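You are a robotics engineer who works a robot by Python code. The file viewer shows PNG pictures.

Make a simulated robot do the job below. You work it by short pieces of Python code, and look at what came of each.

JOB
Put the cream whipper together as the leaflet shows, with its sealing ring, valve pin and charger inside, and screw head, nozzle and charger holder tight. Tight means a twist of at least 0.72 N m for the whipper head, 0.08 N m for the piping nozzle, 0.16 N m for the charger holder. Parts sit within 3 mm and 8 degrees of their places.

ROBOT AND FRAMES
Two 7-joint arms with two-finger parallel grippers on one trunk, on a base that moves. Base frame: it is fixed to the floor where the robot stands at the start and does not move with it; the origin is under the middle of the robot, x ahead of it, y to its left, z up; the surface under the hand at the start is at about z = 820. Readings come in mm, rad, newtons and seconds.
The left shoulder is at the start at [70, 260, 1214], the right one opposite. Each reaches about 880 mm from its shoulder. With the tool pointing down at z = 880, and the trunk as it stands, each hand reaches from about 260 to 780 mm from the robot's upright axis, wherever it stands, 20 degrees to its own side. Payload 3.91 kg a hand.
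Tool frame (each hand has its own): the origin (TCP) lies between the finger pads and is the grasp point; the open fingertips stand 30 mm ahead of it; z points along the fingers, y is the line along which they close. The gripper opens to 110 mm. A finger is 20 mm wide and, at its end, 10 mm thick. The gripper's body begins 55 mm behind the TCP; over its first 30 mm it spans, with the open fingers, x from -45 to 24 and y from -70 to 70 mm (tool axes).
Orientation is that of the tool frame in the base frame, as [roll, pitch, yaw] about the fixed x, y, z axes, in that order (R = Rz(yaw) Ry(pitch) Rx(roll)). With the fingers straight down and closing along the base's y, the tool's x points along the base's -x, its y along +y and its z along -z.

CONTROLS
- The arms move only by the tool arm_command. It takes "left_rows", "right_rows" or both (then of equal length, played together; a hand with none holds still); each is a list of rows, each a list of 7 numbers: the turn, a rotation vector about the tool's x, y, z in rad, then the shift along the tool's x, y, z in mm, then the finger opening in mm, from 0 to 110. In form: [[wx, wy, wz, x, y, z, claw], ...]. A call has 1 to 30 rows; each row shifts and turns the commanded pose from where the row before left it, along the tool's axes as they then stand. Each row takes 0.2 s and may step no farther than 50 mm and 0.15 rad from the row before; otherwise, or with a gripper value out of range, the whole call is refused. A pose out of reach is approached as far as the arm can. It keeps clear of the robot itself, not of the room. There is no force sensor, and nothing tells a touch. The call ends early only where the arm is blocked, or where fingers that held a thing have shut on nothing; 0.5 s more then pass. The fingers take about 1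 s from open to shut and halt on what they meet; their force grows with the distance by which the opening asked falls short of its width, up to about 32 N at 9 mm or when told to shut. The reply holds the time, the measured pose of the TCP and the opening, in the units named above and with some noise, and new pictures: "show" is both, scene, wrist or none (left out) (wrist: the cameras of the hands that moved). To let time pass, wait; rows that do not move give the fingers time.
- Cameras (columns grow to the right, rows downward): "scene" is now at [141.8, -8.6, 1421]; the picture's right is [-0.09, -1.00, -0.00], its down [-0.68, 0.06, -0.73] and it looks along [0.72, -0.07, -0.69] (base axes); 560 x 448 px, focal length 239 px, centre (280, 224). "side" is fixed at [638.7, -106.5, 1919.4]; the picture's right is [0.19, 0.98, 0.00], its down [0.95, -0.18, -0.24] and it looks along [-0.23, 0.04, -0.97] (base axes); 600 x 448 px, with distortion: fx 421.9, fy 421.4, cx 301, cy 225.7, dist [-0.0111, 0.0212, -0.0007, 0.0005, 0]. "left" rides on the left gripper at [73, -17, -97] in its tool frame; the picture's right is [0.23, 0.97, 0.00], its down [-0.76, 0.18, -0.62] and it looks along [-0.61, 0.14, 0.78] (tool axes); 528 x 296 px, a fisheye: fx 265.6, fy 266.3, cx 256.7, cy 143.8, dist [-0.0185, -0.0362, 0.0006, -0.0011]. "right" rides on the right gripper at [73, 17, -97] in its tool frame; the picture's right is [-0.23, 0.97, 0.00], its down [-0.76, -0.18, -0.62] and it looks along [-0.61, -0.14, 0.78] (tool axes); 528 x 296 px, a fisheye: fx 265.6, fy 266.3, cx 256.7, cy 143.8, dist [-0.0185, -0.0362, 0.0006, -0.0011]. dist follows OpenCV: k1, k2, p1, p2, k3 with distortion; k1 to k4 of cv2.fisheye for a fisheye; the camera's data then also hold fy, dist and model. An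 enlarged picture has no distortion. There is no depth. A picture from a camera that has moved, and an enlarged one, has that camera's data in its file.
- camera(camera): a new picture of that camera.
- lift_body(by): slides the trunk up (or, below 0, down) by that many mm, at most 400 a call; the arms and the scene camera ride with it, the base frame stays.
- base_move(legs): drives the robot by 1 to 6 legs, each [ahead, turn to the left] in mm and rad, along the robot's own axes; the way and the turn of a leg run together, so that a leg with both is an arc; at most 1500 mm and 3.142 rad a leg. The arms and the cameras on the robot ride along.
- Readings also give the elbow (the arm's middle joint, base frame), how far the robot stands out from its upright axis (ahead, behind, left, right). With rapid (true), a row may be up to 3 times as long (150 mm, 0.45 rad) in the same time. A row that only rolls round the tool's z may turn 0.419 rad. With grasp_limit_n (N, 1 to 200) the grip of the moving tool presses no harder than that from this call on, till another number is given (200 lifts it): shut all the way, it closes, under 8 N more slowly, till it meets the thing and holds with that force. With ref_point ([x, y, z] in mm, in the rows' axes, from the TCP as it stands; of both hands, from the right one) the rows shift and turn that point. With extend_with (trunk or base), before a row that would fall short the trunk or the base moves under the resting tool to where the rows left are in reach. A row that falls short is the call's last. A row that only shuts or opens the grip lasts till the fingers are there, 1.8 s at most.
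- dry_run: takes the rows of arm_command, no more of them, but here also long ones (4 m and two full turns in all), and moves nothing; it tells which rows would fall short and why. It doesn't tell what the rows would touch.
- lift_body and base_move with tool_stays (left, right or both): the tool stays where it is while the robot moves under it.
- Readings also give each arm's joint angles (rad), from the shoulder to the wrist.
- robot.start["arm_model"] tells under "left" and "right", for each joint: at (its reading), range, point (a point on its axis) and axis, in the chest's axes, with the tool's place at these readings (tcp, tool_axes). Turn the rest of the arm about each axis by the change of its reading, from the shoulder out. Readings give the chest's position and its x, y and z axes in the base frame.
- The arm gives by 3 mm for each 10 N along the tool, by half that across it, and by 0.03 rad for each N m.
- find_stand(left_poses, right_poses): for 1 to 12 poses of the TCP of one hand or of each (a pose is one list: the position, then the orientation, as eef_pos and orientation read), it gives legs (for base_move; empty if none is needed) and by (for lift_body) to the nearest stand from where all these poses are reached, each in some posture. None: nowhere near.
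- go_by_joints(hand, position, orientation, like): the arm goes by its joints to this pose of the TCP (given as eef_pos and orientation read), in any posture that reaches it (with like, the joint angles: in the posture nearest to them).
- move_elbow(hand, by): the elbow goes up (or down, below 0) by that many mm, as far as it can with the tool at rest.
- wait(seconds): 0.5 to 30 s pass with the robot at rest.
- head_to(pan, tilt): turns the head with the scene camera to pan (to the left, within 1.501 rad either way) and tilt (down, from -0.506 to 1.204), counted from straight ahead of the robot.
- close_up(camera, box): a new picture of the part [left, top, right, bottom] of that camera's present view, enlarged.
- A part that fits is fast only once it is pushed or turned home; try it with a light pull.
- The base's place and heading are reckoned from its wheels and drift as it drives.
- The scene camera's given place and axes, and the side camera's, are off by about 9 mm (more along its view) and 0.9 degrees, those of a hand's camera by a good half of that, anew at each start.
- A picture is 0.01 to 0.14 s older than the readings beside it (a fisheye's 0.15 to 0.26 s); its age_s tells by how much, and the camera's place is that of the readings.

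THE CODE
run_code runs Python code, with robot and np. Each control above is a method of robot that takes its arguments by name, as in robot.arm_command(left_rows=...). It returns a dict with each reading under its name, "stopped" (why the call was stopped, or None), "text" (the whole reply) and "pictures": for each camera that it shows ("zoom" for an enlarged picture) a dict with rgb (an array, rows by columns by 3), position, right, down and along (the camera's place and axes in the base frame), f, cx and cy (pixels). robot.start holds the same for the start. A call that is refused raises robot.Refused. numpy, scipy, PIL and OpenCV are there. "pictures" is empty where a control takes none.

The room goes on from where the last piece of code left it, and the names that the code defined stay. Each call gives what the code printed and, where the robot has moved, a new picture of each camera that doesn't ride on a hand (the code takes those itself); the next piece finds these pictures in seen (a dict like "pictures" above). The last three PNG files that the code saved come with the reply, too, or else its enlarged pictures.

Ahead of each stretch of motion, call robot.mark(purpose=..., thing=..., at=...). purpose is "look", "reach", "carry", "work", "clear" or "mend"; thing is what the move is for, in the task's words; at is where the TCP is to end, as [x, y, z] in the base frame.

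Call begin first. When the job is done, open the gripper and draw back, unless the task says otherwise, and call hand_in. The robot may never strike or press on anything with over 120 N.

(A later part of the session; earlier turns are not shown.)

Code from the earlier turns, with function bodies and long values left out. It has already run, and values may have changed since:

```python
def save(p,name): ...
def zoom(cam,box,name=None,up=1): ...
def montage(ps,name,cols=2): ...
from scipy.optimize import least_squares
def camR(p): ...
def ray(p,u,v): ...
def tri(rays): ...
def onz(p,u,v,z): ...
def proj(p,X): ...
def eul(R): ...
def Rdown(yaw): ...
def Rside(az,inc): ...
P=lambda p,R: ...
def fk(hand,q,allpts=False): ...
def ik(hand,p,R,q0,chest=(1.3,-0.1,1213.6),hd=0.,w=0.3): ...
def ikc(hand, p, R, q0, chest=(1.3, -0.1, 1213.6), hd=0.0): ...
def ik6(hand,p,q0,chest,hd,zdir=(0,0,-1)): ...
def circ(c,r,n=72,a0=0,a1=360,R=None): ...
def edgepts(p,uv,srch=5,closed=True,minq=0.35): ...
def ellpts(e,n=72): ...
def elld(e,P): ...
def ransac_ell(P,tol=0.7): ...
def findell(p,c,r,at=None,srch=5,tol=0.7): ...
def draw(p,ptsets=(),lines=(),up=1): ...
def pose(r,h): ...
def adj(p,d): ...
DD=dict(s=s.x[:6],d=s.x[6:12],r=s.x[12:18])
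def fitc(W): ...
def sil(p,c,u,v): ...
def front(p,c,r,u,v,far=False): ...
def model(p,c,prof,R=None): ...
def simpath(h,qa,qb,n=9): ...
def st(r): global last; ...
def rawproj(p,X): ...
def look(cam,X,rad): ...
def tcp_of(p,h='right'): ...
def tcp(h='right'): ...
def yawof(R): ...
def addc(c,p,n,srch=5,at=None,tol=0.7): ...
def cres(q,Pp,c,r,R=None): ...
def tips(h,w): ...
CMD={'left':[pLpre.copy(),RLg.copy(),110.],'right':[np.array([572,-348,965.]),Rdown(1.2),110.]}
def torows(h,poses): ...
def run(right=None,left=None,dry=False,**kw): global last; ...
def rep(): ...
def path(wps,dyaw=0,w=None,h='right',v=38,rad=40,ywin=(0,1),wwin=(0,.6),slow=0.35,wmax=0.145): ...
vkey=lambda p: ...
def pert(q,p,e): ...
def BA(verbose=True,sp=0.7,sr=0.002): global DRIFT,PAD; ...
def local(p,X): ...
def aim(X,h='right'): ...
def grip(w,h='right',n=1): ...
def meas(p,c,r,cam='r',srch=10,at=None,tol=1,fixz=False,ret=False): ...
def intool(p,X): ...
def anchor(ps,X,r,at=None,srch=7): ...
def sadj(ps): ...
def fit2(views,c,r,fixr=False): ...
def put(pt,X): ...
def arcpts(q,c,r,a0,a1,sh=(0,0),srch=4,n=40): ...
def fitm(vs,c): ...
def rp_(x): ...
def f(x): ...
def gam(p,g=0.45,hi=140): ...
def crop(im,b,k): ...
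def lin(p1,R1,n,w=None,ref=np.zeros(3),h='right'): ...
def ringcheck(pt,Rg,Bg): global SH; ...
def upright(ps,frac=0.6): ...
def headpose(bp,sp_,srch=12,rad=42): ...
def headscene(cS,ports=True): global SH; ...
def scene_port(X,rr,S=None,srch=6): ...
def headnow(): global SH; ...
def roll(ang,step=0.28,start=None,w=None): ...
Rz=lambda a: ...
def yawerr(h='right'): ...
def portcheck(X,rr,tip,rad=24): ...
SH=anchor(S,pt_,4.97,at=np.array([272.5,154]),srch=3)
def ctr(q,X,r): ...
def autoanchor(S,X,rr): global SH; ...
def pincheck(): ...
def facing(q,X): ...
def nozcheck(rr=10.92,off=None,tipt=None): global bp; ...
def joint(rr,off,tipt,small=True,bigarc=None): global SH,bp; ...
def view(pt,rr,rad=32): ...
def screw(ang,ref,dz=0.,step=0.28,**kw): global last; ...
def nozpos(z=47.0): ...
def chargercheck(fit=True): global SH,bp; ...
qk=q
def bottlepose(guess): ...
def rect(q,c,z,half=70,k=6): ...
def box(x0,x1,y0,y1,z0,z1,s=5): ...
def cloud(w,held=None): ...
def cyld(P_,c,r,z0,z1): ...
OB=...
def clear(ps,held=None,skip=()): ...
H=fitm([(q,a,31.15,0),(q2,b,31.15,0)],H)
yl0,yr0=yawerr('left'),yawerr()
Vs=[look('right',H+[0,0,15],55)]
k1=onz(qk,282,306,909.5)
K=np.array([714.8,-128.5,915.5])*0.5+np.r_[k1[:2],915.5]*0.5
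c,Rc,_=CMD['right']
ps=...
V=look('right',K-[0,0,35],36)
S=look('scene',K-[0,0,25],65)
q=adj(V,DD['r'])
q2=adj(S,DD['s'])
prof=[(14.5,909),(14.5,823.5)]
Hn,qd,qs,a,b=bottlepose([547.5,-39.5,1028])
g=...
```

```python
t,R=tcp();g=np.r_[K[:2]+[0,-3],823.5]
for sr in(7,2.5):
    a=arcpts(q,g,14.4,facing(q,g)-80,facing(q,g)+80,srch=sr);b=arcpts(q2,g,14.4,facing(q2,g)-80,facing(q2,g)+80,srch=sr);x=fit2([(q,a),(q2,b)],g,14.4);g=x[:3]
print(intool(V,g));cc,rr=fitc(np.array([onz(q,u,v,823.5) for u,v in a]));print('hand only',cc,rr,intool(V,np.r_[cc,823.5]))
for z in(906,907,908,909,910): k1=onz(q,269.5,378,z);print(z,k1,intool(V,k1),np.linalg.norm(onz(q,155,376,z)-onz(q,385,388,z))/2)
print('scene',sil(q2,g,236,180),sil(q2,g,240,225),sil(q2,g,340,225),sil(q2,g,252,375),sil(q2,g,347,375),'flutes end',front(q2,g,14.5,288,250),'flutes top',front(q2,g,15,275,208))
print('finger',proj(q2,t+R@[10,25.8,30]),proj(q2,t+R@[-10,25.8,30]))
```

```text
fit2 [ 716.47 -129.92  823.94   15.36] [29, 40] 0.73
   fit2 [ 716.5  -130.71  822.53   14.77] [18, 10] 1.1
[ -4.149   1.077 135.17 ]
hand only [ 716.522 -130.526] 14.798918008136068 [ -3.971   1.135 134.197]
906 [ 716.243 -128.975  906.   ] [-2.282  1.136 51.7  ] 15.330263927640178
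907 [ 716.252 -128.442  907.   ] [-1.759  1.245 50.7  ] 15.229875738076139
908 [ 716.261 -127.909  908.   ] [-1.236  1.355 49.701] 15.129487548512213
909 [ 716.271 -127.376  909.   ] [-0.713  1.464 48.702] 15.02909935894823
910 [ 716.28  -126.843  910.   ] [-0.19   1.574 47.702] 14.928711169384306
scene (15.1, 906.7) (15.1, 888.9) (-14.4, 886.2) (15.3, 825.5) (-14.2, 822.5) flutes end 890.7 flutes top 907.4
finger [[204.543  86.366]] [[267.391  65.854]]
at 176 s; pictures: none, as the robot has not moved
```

```python
c,Rc,_=CMD['right']
r=run(path([c+Rc@[-2.7,1.1,43.2]],v=18,w=42))
def holderpos(zb=None):
    t,R=tcp();zb=t[2]-823.5 if zb is None else zb;g=t+R@[0,0,zb];V=look('right',t+R@[0,0,35],42);q=adj(V,DD['r'])
    for sr in(12,2.5):
        a=arcpts(q,g,14.78,facing(q,g)-70,facing(q,g)+80,srch=sr);s=least_squares(lambda x:cres(q,a,np.r_[x,g[2]],14.78),g[:2],loss='soft_l1',f_scale=.5);g=np.r_[s.x,g[2]]
    print('bottom in tool',intool(V,g).round(2),np.sqrt(np.mean(s.fun**2)).round(2));return intool(V,g),q,a
hb_t,q,a=holderpos();t,R=tcp();g=t+R@hb_t;S=look('scene',K-[0,0,35],60);q2=adj(S,DD['s'])
montage([draw(gam(q,.8,170),[a],lines=model(q,g,[(15.35,g[2]+83)])),draw(gam(q2,.8,170),lines=model(q2,g,[(14.78,g[2])])+[proj(q2,x) for x in tips('right',last['right_gripper_width'])]+[proj(q2,x) for x in tips('right',last['right_gripper_width']+20)[1:]])],'a.png')
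```

```text
t 177.2 rows 4 stopped None chest z 1214.9
  right [ 717.56 -128.76  913.72] yaw 4.9035 err [ 0.38  0.19 -0.08] rot err mrad [-0.1  2.3  3.5] w 41.6 q [ 1.717  0.321 -2.229  0.965 -1.124  0.456 -2.381]
  left [541.47 -35.99 891.99] yaw 5.9306 err [ 4.35 -1.54 -2.91] rot err mrad [ 0.3  4.7 -2.6] w 78.2 q 
bottom in tool [ 0.87 -0.73 90.22] 0.18
at 177 s; pictures: scene, side, a.png
```

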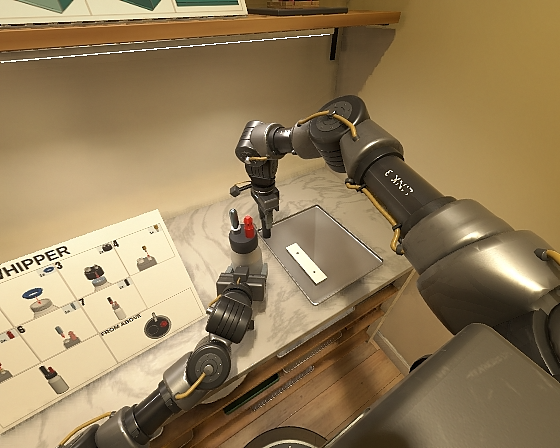

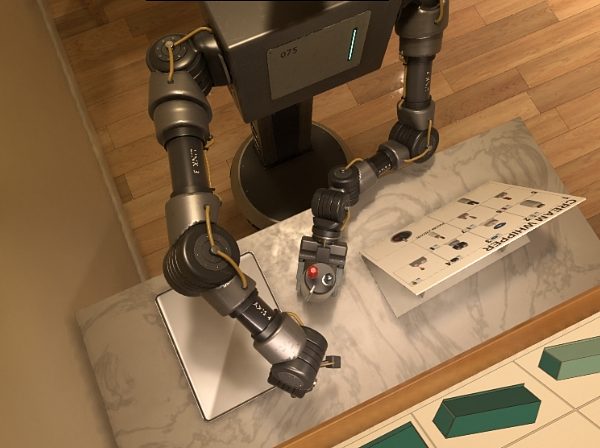

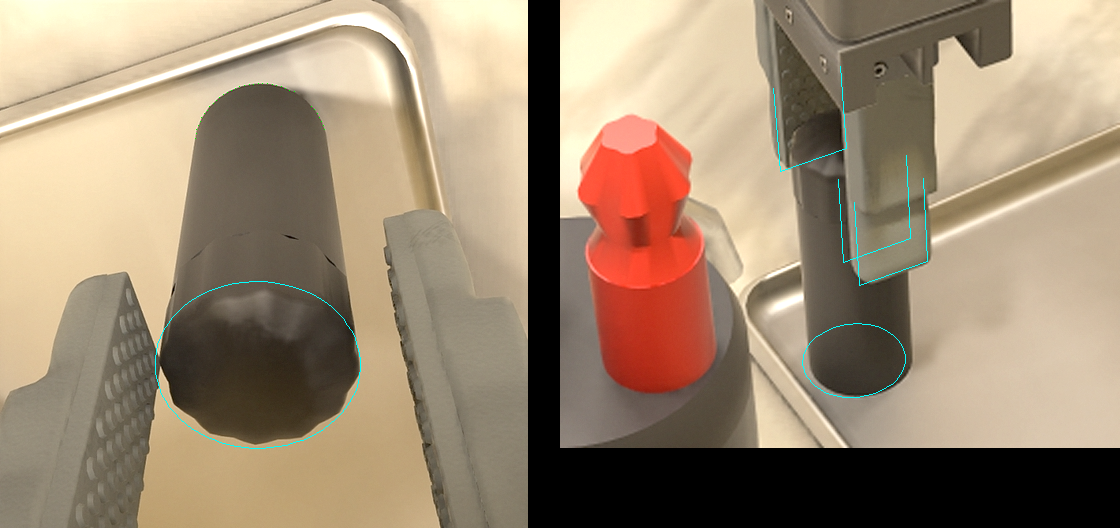

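```python
c,Rc,_=CMD['right'];c=c+Rc@[0,-0.5,0]
r=run([(c,Rc,35.),(c,Rc,0.)],grasp_limit_n=22)
hb_t,q,a=holderpos()
Ha=Hn+[1.3,1.2,0]
OB.update({'charger':(Ha[:2]+[9.5,12.9],9.2,1040,1096),'nozzle':(Ha[:2]+[-11.5,-15],11.5,1028,1085),'head':(Ha,34,990,1029),'lever':(Ha[:2]+[33,-31],12,992,1037),'bottle':(Ha,41,820,985)})
ps=path([c+[-3,0,62],[660,-98,1065],[622,-72,1212],[556.8,-25.3,1211]],dyaw=6.0-yawof(Rc),v=38,rad=25,ywin=(0.1,0.9))
clear(ps,held=(15,91),skip=('holder',));print([p.round() for p,_,w in ps]);run(ps,dry=True)
```

```text
t 178.4 rows 2 stopped None chest z 1214.8
  right [ 717.68 -128.78  913.63] yaw 4.9035 err [ 0.99  0.26 -0.17] rot err mrad [-0.4  2.1  3.5] w 29.0 q [ 1.717  0.319 -2.231  0.963 -1.122  0.457 -2.382]
  left [541.47 -36.   891.99] yaw 5.9306 err [ 4.35 -1.54 -2.91] rot err mrad [ 0.3  4.7 -2.6] w 78.2 q 
bottom in tool [ 0.67  0.09 90.13] 0.19
clearance (mm,row) {'charger': (22.0, 12), 'nozzle': (35.9, 12), 'head': (59.2, 8), 'lever': (37.4, 8), 'bottle': (65.3, 6)}
[array([ 716., -129.,  932.]), array([ 713., -128.,  965.]), array([ 700., -121.,  999.]), array([ 682., -111., 1029.]), array([ 664., -100., 1060.]), array([ 653.,  -93., 1094.]), array([ 643.,  -87., 1129.]), array([ 634.,  -80., 1164.]), array([ 624.,  -73., 1199.]), array([ 597.,  -54., 1212.]), array([ 571.,  -36., 1211.]), array([ 557.,  -25., 1211.])]
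every row is in reach
at 178 s; pictures: scene, side, 1038_zoom.png
```

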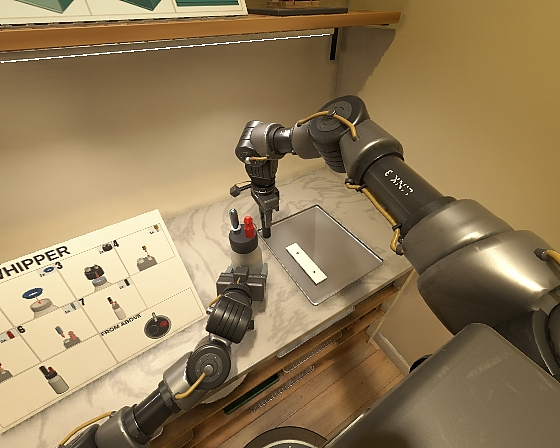

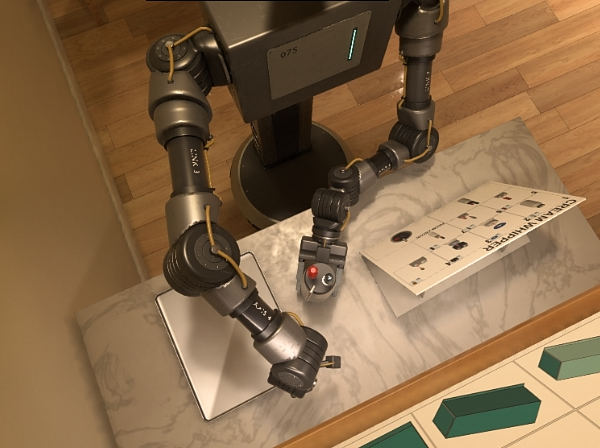

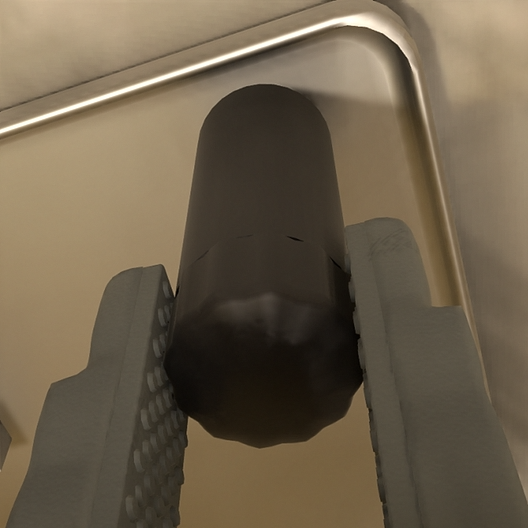

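```python
robot.mark(purpose='carry',thing='charger holder',at=[556.8,-25.3,1124])
r=run(ps)
hb_t,q,a=holderpos(90.1);t,R=tcp();BP=np.array([556.8,-25.3,1042.])
V=look('right',BP+[0,0,30],42);S=look('scene',BP+[0,0,45],55);q=adj(V,DD['r']);q2=sadj(S);g=t+R@hb_t
ml=lambda qq:model(qq,BP,[(11.157,1042)])+model(qq,g,[(14.78,g[2])])
montage([draw(q,lines=ml(q)),draw(q2,lines=ml(q2)),V,S],'a.png')
```

```text
t 181.5 rows 12 stopped None chest z 1214.3
  right [ 555.99  -24.96 1210.72] yaw 5.9981 err [-0.81  0.34 -0.28] rot err mrad [-0.1  2.9 -1.9] w 29.0 q [ 2.485  0.188 -2.309  1.588 -1.054  0.885 -2.887]
  left [541.76 -36.22 891.9 ] yaw 5.9303 err [ 4.64 -1.77 -2.99] rot err mrad [ 0.2  4.6 -2.9] w 78.2 q 
bottom in tool [ 0.67  0.06 90.1 ] 0.33
at 181 s; pictures: scene, side, a.png
```

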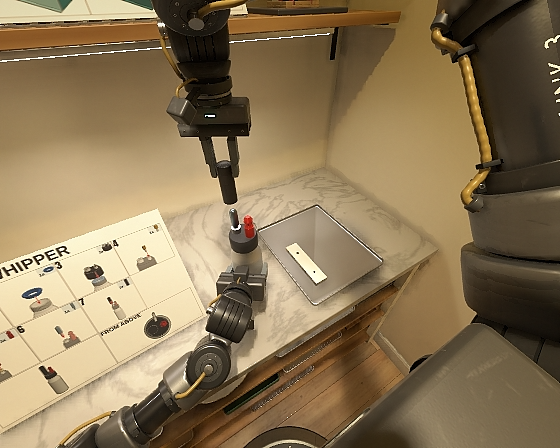

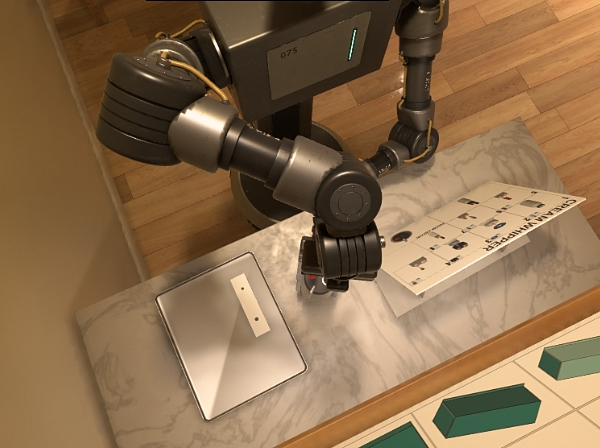

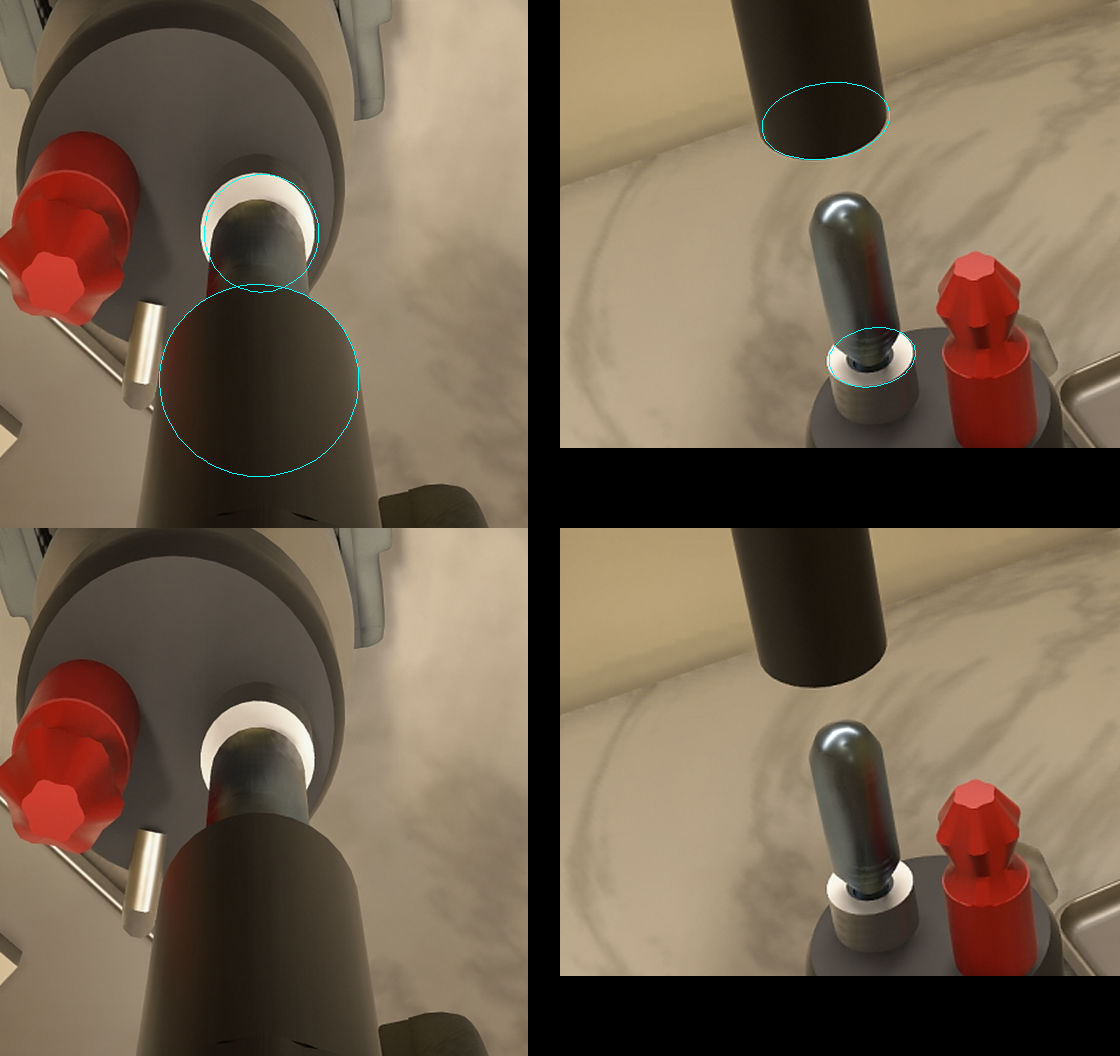

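```python
c,Rc,_=CMD['right']
r=run([(c+[1.2,-0.8,-dz],Rc,0.) for dz in(6,14,22,30,38,46,53,59,63)])
hb_t,q,a=holderpos(90.1);t,R=tcp()
def holdview():
    t,R=tcp();V=look('right',BP+[-8,-8,5],45);S=look('scene',BP+[0,-5,10],50);q=adj(V,DD['r']);q2=sadj(S);g=t+R@hb_t
    return V,S,q,q2,g
V,S,q,q2,g=holdview();HB=np.array([-9.7,-12.7,-13.9])
ml=lambda qq:model(qq,BP,[(11.157,BP[2])])+model(qq,g,[(14.78,g[2])])+model(qq,BP+HB,[(31.15,BP[2]-13.9)])
montage([draw(gam(q,.8,190),lines=ml(q)),draw(gam(q2,.8,190),lines=ml(q2)),gam(V,.8,190),gam(S,.8,190)],'a.png')
```

```text
t 183.5 rows 9 stopped None chest z 1214.3
  right [ 559.04  -25.7  1146.73] yaw 5.9977 err [ 1.04  0.4  -1.27] rot err mrad [-1.3  0.2 -2.3] w 29.0 q [ 2.377  0.232 -2.285  1.688 -0.998  0.721 -2.798]
  left [541.76 -36.23 891.9 ] yaw 5.9303 err [ 4.64 -1.78 -3.  ] rot err mrad [ 0.2  4.7 -2.9] w 78.2 q 
bottom in tool [ 0.66  0.06 90.1 ] 0.2
at 184 s; pictures: scene, side, a.png
```

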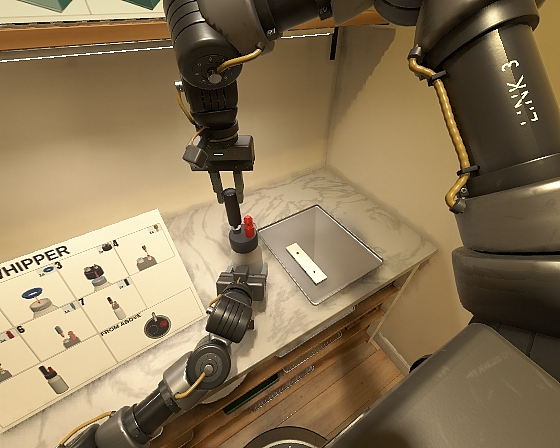

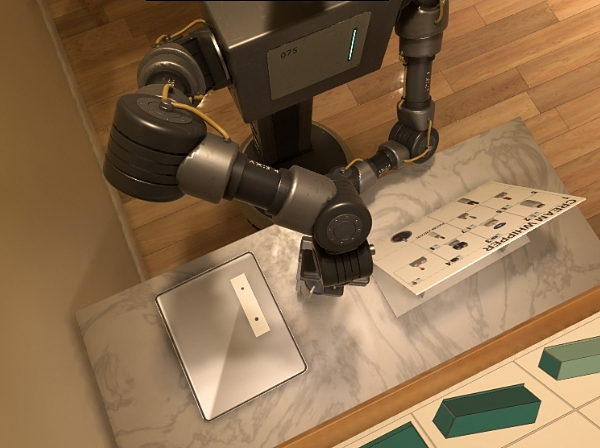

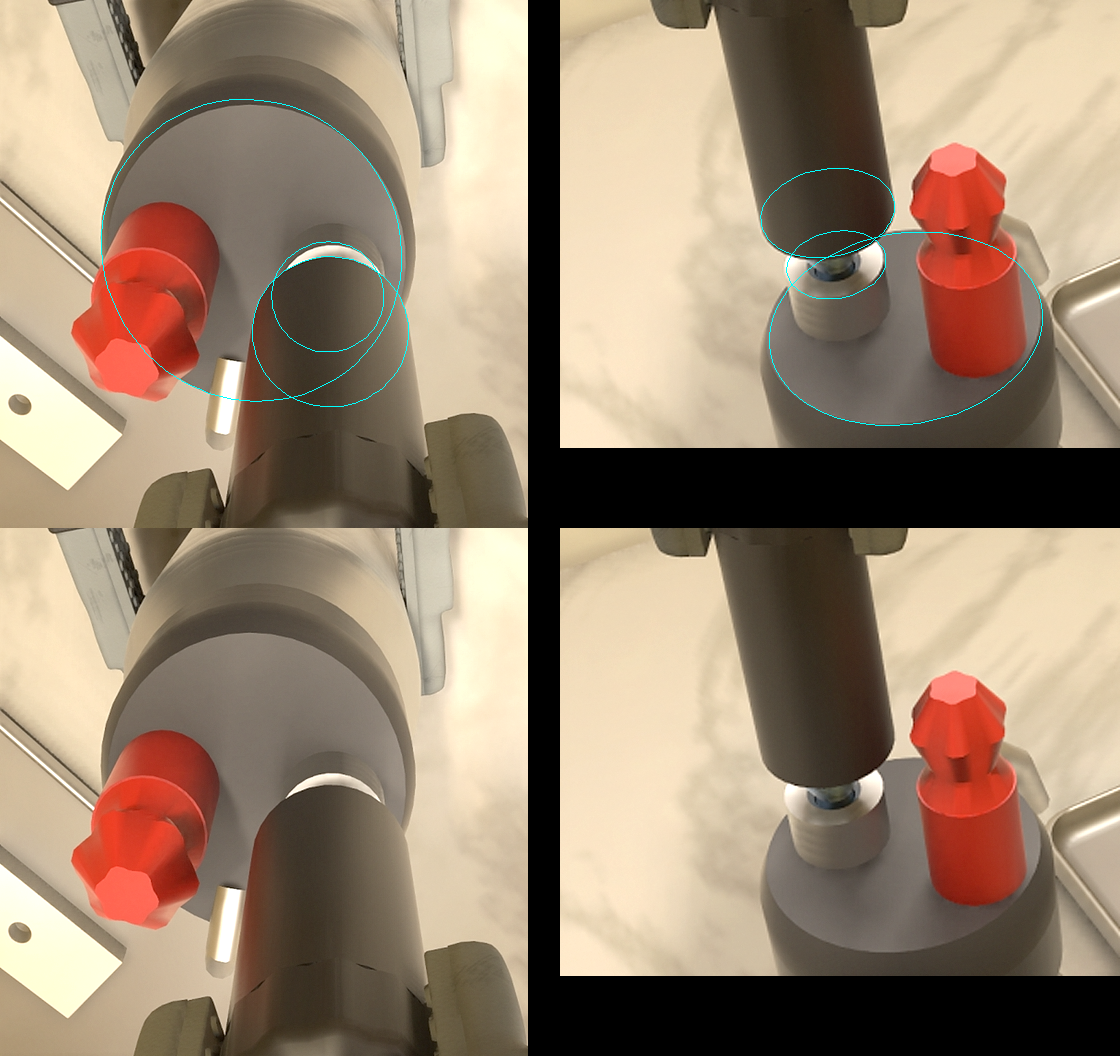

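```python
def holdfit(port=True,srs=(7,2.5)):
    global BP,SH,HB
    V,S,q,q2,g=holdview();q=gam(q,.8,190);q20=gam(adj(S,DD['s']),.8,190);q2=dict(q20);dd=g-q20['position'];dd/=np.linalg.norm(dd);x=np.r_[BP,SH,HB[:2]];f1,f2=facing(q,g),facing(q2,g)
    for sr in srs:
        q2['position']=q20['position']+x[3:6];Hc=x[:3]+[x[6],x[7],-13.9]
        sn=arcpts(q2,g,14.78,f2-80,f2+80,srch=sr);hh=arcpts(q,Hc,31.15,f1-70,f1+50,srch=sr);sh_=arcpts(q2,Hc,31.15,f2-70,f2+35,srch=sr)
        if port: hp=arcpts(q,x[:3],11.157,f1-45,f1+45,srch=min(sr,5));sp=arcpts(q2,x[:3],11.157,f2-110,f2+100,srch=min(sr,4))
        def f(x):
            q2['position']=q20['position']+x[3:6];Hc=x[:3]+[x[6],x[7],-13.9]
            e=[cres(q2,sn,g,14.78),cres(q,hh,Hc,31.15),cres(q2,sh_,Hc,31.15),[10*x[3:6]@dd]]
            e+=[cres(q,hp,x[:3],11.157),cres(q2,sp,x[:3],11.157),[20*(np.hypot(*x[6:])-16)]] if port else [100*(x[6:]-HB[:2])]
            return np.concatenate(e)
        s=least_squares(f,x,loss='soft_l1',f_scale=.5);x=s.x
    BP,SH,HB=x[:3],x[3:6],np.r_[x[6:],-13.9];print('rms',np.sqrt(np.mean(s.fun**2)).round(2),'port - holder',(BP-g).round(2),'SH',SH.round(2),'HB',HB.round(2))
    ml=lambda qq:model(qq,g,[(14.78,g[2])])+model(qq,BP+HB,[(31.15,BP[2]-13.9)])
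    montage([draw(q,lines=ml(q)),draw(q2,lines=ml(q2))],'a.png');return BP-g
d=holdfit()
```

```text
rms 0.37 port - holder [ -0.57   0.74 -14.62] SH [1.25 1.7  1.33] HB [ -9.46 -12.83 -13.9 ]
at 184 s; pictures: a.png
```

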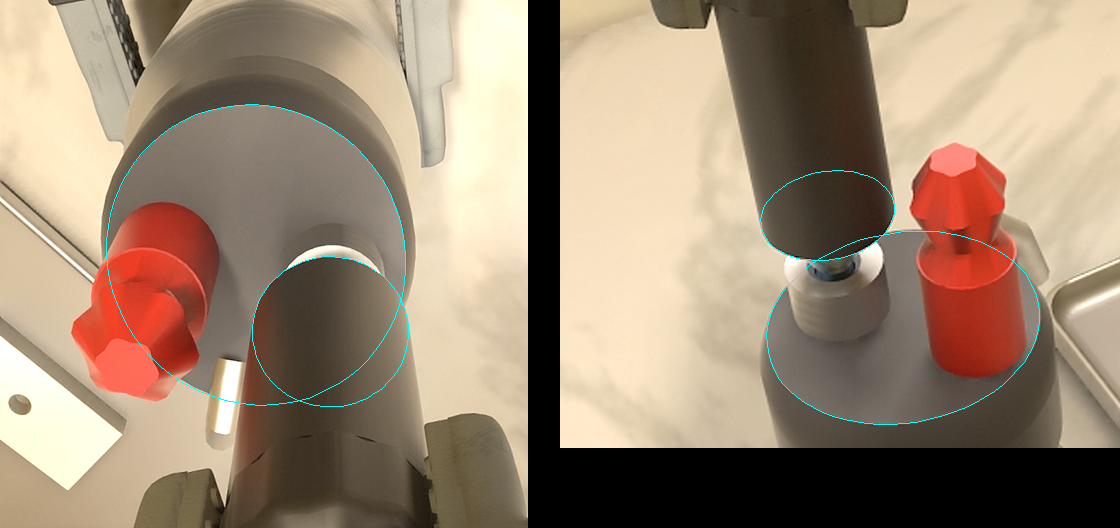

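```python
c,Rc,_=CMD['right']
r=run([(c+[-0.25,0.35,-dz],Rc,0.) for dz in(4,9,12.5)])
d=holdfit(port=False,srs=(10,5,2.5))
```

```text
t 184.6 rows 3 stopped None chest z 1214.3
  right [ 558.68  -24.24 1136.64] yaw 5.9974 err [0.93 1.51 1.14] rot err mrad [-0.4 -0.4 -2.6] w 29.0 q [ 2.356  0.234 -2.281  1.702 -0.988  0.693 -2.782]
  left [541.76 -36.23 891.9 ] yaw 5.9303 err [ 4.64 -1.78 -2.99] rot err mrad [ 0.2  4.6 -2.9] w 78.2 q 
rms 0.16 port - holder [ 0.03 -0.5  -3.33] SH [1.99 1.96 2.13] HB [ -9.46 -12.83 -13.9 ]
at 185 s; pictures: scene, side, a.png
```

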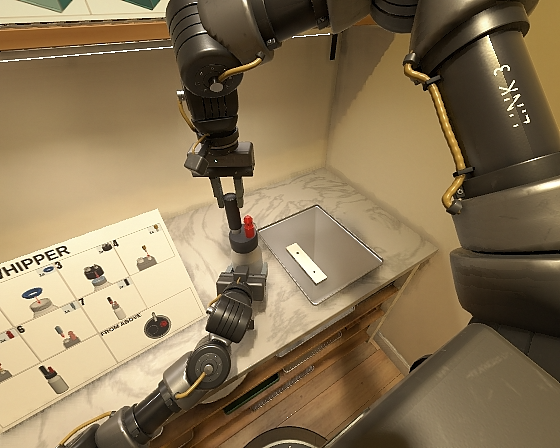

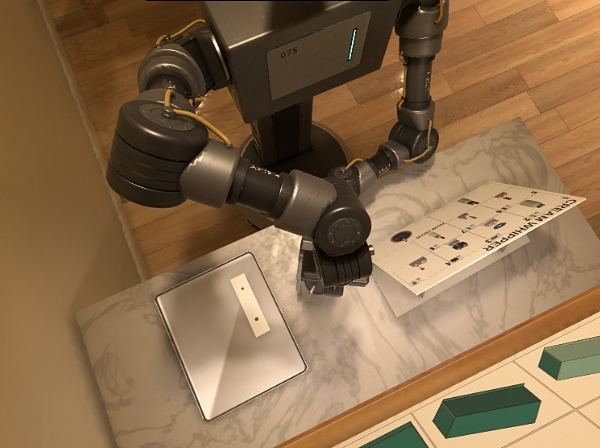

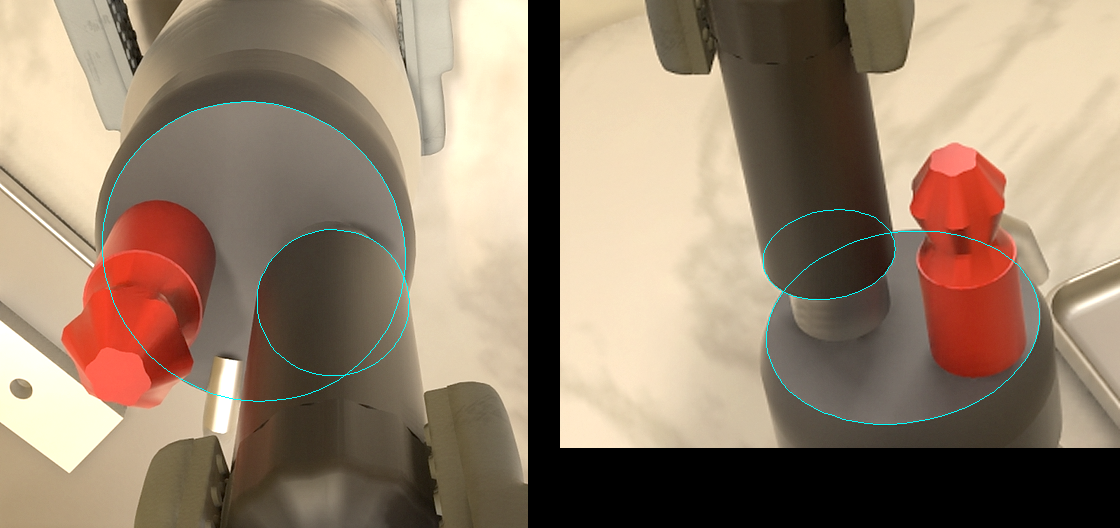

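```python
c,Rc,_=CMD['right']
r=run([(c+[0,-0.15,-dz],Rc,0.) for dz in(2,4,6.5,9)])
h_,_,_=holderpos(90.1)
d=holdfit(port=False,srs=(10,5,2.5))
```

```text
t 185.7 rows 4 stopped None chest z 1214.3
  right [ 559.56  -25.25 1127.34] yaw 5.9966 err [1.81 0.65 0.84] rot err mrad [-2.1  0.5 -3.4] w 29.0 q [ 2.339  0.237 -2.283  1.709 -0.981  0.672 -2.775]
  left [541.76 -36.12 892.01] yaw 5.9302 err [ 4.64 -1.67 -2.88] rot err mrad [-0.1  4.6 -3. ] w 78.2 q 
bottom in tool [ 0.74  0.09 90.1 ] 0.3
rms 0.32 port - holder [-0.77  0.18  6.5 ] SH [2.18 1.33 2.31] HB [ -9.46 -12.83 -13.9 ]
at 186 s; pictures: scene, side, a.png
```

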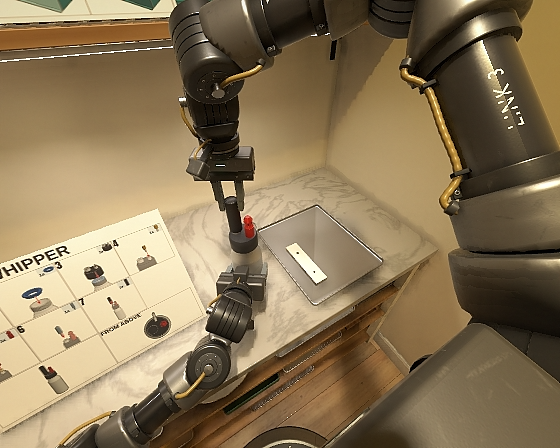

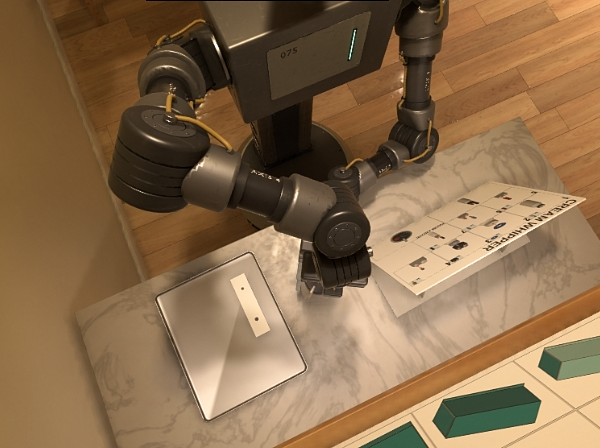

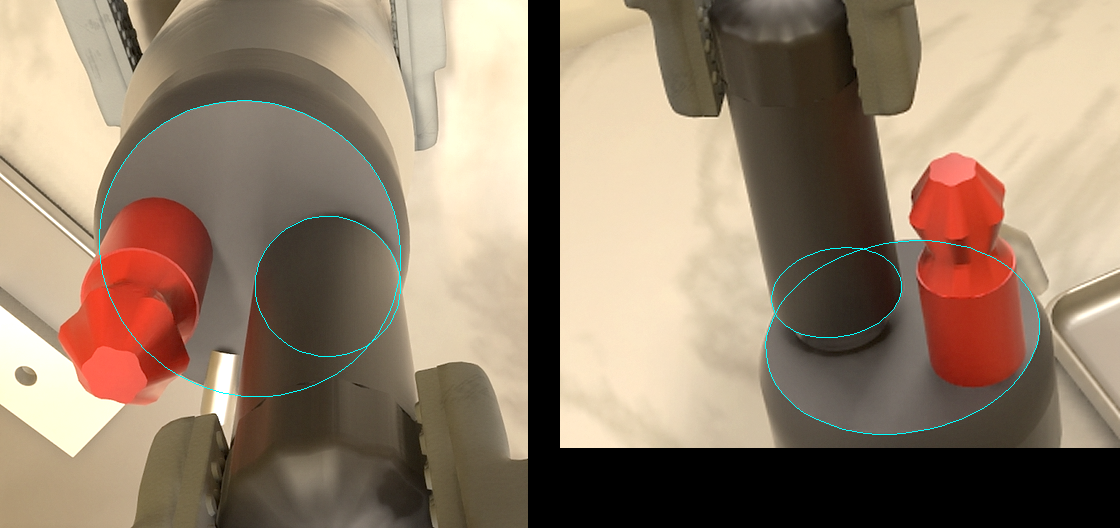

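```python
c,Rc,_=CMD['right']
r=run([(c+[-0.4,0,-dz],Rc,0.) for dz in(2.5,5)])
h_,_,_=holderpos(90.1)
d=holdfit(port=False,srs=(10,5,2.5))
```

```text
t 186.4 rows 2 stopped None chest z 1216.2
  right [ 558.46  -25.56 1127.57] yaw 5.9985 err [1.11 0.34 6.07] rot err mrad [-1.4 -1.8 -1.5] w 29.0 q [ 2.337  0.237 -2.283  1.71  -0.981  0.668 -2.775]
  left [541.74 -36.12 891.91] yaw 5.9302 err [ 4.62 -1.67 -2.98] rot err mrad [-0.2  3.8 -2.9] w 78.2 q 
bottom in tool [ 0.77  0.07 90.1 ] 0.23
rms 0.23 port - holder [-0.15  0.1   6.03] SH [2.02 0.87 2.15] HB [ -9.46 -12.83 -13.9 ]
at 186 s; pictures: scene, side, a.png
```

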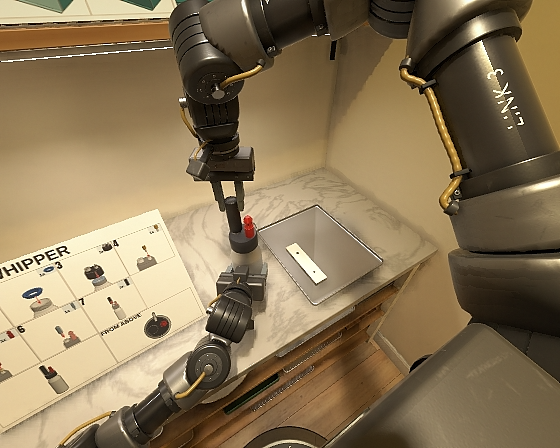

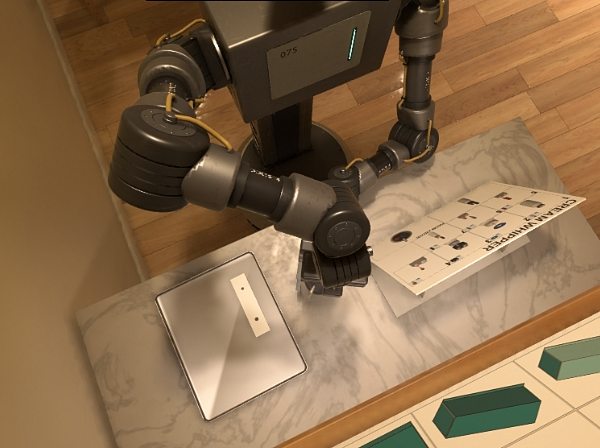

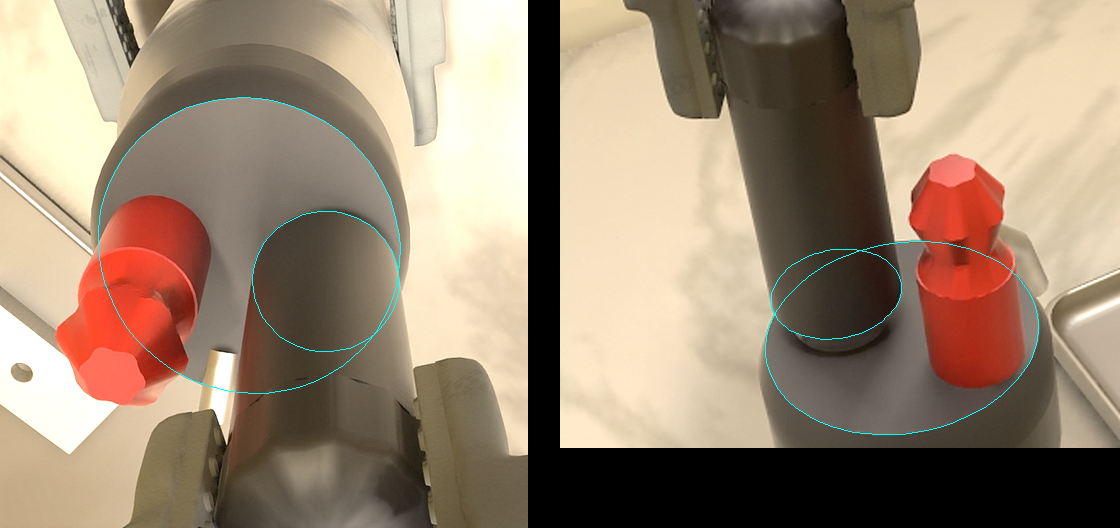

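```python
robot.mark(purpose='work',thing='charger holder',at=[557.4,-25.9,1120])
r=screw(2.8,[0,0],dz=-2.3,grasp_limit_n=16)
if not r['stopped'] and tcp()[0][2]<1127.2 and yawerr('left')>-0.009:
    r=screw(2.76,[0,0],dz=0.8)
h_,q,a=holderpos(90.1)
d=holdfit(port=False,srs=(10,5,2.5))
```

```text
t 189.1 stopped None chest z 1216.4
  right [ 557.32  -26.36 1126.91] yaw 3.1969 err [-0.03 -0.46  3.11] rot err mrad [-2.1 -0.8 -3.1] w 29.1 q [ 2.206  0.307 -2.032  1.676 -1.264  0.571 -0.063]
  left [541.62 -36.22 891.99] yaw 5.9294 err [ 4.5  -1.77 -2.91] rot err mrad [ 0.1  3.9 -3.8] w 78.2 q 
t 191.7 stopped None chest z 1215.9
  right [ 557.57  -25.17 1124.35] yaw 0.4371 err [0.22 0.73 1.35] rot err mrad [-2.  -3.8 -2.9] w 29.1 q [ 2.194  0.312 -2.012  1.67  -1.285  0.56   2.69 ]
  left [541.65 -36.22 891.94] yaw 5.9295 err [ 4.53 -1.77 -2.95] rot err mrad [ 0.2  5.1 -3.7] w 78.2 q 
bottom in tool [ 0.95  0.19 90.1 ] 0.3
rms 0.62 port - holder [-1.73  0.16 13.99] SH [3.15 1.12 3.31] HB [ -9.46 -12.83 -13.9 ]
at 192 s; pictures: scene, side, a.png
```

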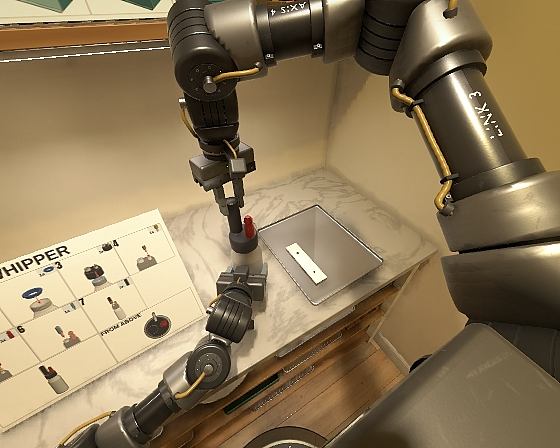

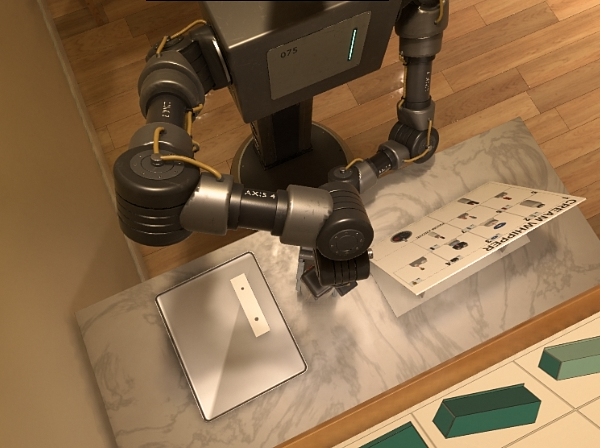

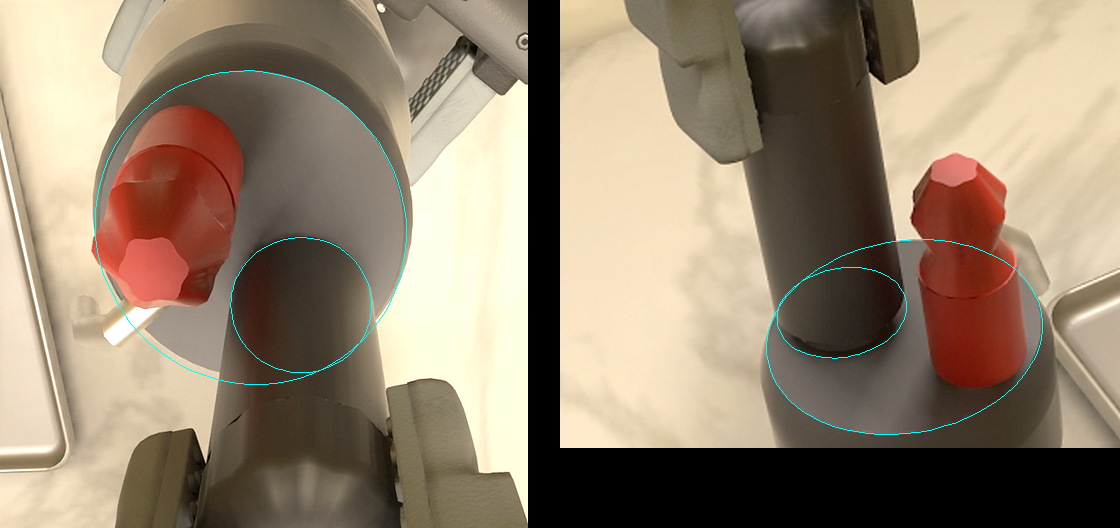

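```python
BP=np.array([557.7,-25.2,1043.]);SH=np.array([2.0,1.2,2.1])
def regrip(back,dz,shift=(0,0)):
    c,Rc,_=CMD['right'];cN=c+[shift[0],shift[1],dz]
    ps=[(c,Rc,46.),(cN,Rc@Rz(-0.14),46.)];ps+=roll(-back+0.14,step=0.417,start=ps[-1])
    return run(ps)
r=regrip(5.56,1.5)
h_,q,a=holderpos(90.3)
montage([draw(gam(q,.8,190),[a]),gam(look('scene',BP+[0,-5,25],60),.8,190)],'a.png')
```

```text
t 195.4 rows 15 stopped None chest z 1215.8
  right [ 557.69  -25.86 1124.19] yaw 6.0022 err [ 0.34  0.04 -0.31] rot err mrad [ 3.3 -4.8  2.1] w 46.2 q [ 2.344  0.237 -2.297  1.724 -0.956  0.66  -2.765]
  left [541.66 -36.25 891.97] yaw 5.9301 err [ 4.54 -1.79 -2.92] rot err mrad [ 0.2  4.9 -3.1] w 78.2 q 
bottom in tool [ 0.68  0.04 90.3 ] 0.43
at 195 s; pictures: scene, side, a.png
```

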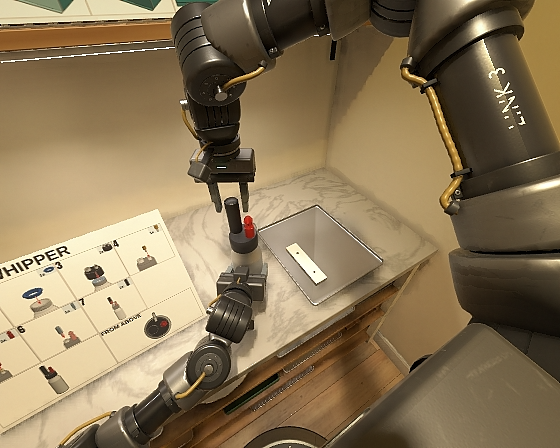

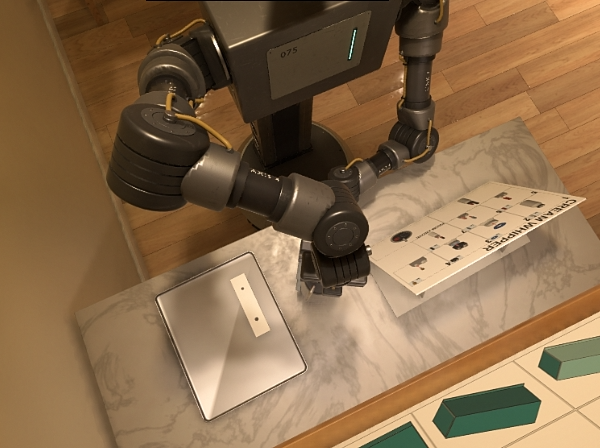

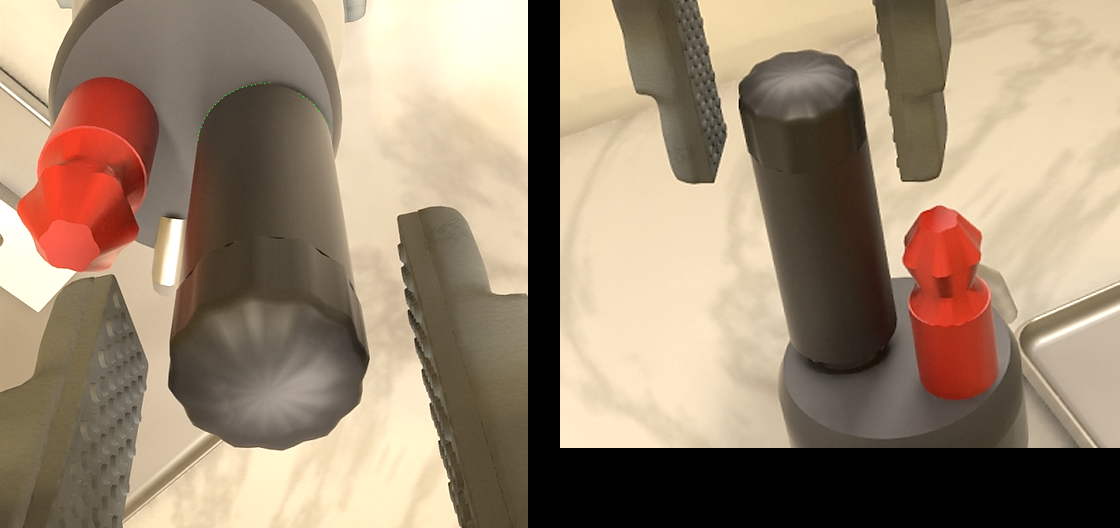

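```python
r=run(grip(0))
def hv(): t,R=tcp();return gam(look('right',t+R@[0,0,20],30),.8,190)
Vs=[hv()]
for k in range(2):
    r=screw(2.78,[0,0],dz=(1.8 if k==0 else 1.2));Vs.append(hv())
    if r['stopped'] or yawerr('left')<-0.007: break
montage(Vs+[gam(look('scene',BP+[0,-5,25],60),.8,190)],'a.png')
```

```text
t 196.7 rows 1 stopped None chest z 1215.8
  right [ 558.3   -25.51 1124.98] yaw 5.9972 err [0.95 0.39 0.48] rot err mrad [ 1.1 -4.8 -2.8] w 29.4 q [ 2.344  0.237 -2.297  1.723 -0.958  0.661 -2.761]
  left [541.65 -36.27 891.99] yaw 5.93 err [ 4.53 -1.82 -2.9 ] rot err mrad [ 0.4  4.7 -3.2] w 78.2 q 
t 199.3 stopped None chest z 1215.7
  right [ 557.58  -24.54 1125.14] yaw 3.2205 err [0.23 1.36 2.44] rot err mrad [-2.4  4.9  0.5] w 29.4 q [ 2.213  0.304 -2.053  1.677 -1.243  0.579 -0.082]
  left [542.14 -36.77 892.38] yaw 5.931 err [ 5.02 -2.32 -2.51] rot err mrad [ 1.1  7.2 -2.2] w 78.2 q 
t 201.9 stopped None chest z 1214.2
  right [ 558.34  -24.98 1122.14] yaw 0.4353 err [0.99 0.92 0.64] rot err mrad [ 0.3 -3.2 -4.7] w 29.4 q [ 2.187  0.316 -2.005  1.672 -1.29   0.553  2.691]
  left [540.57 -36.89 892.82] yaw 5.9295 err [ 3.45 -2.44 -2.08] rot err mrad [ 2.9  5.6 -3.7] w 78.2 q
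at 202 s; pictures: scene, side, a.png
```

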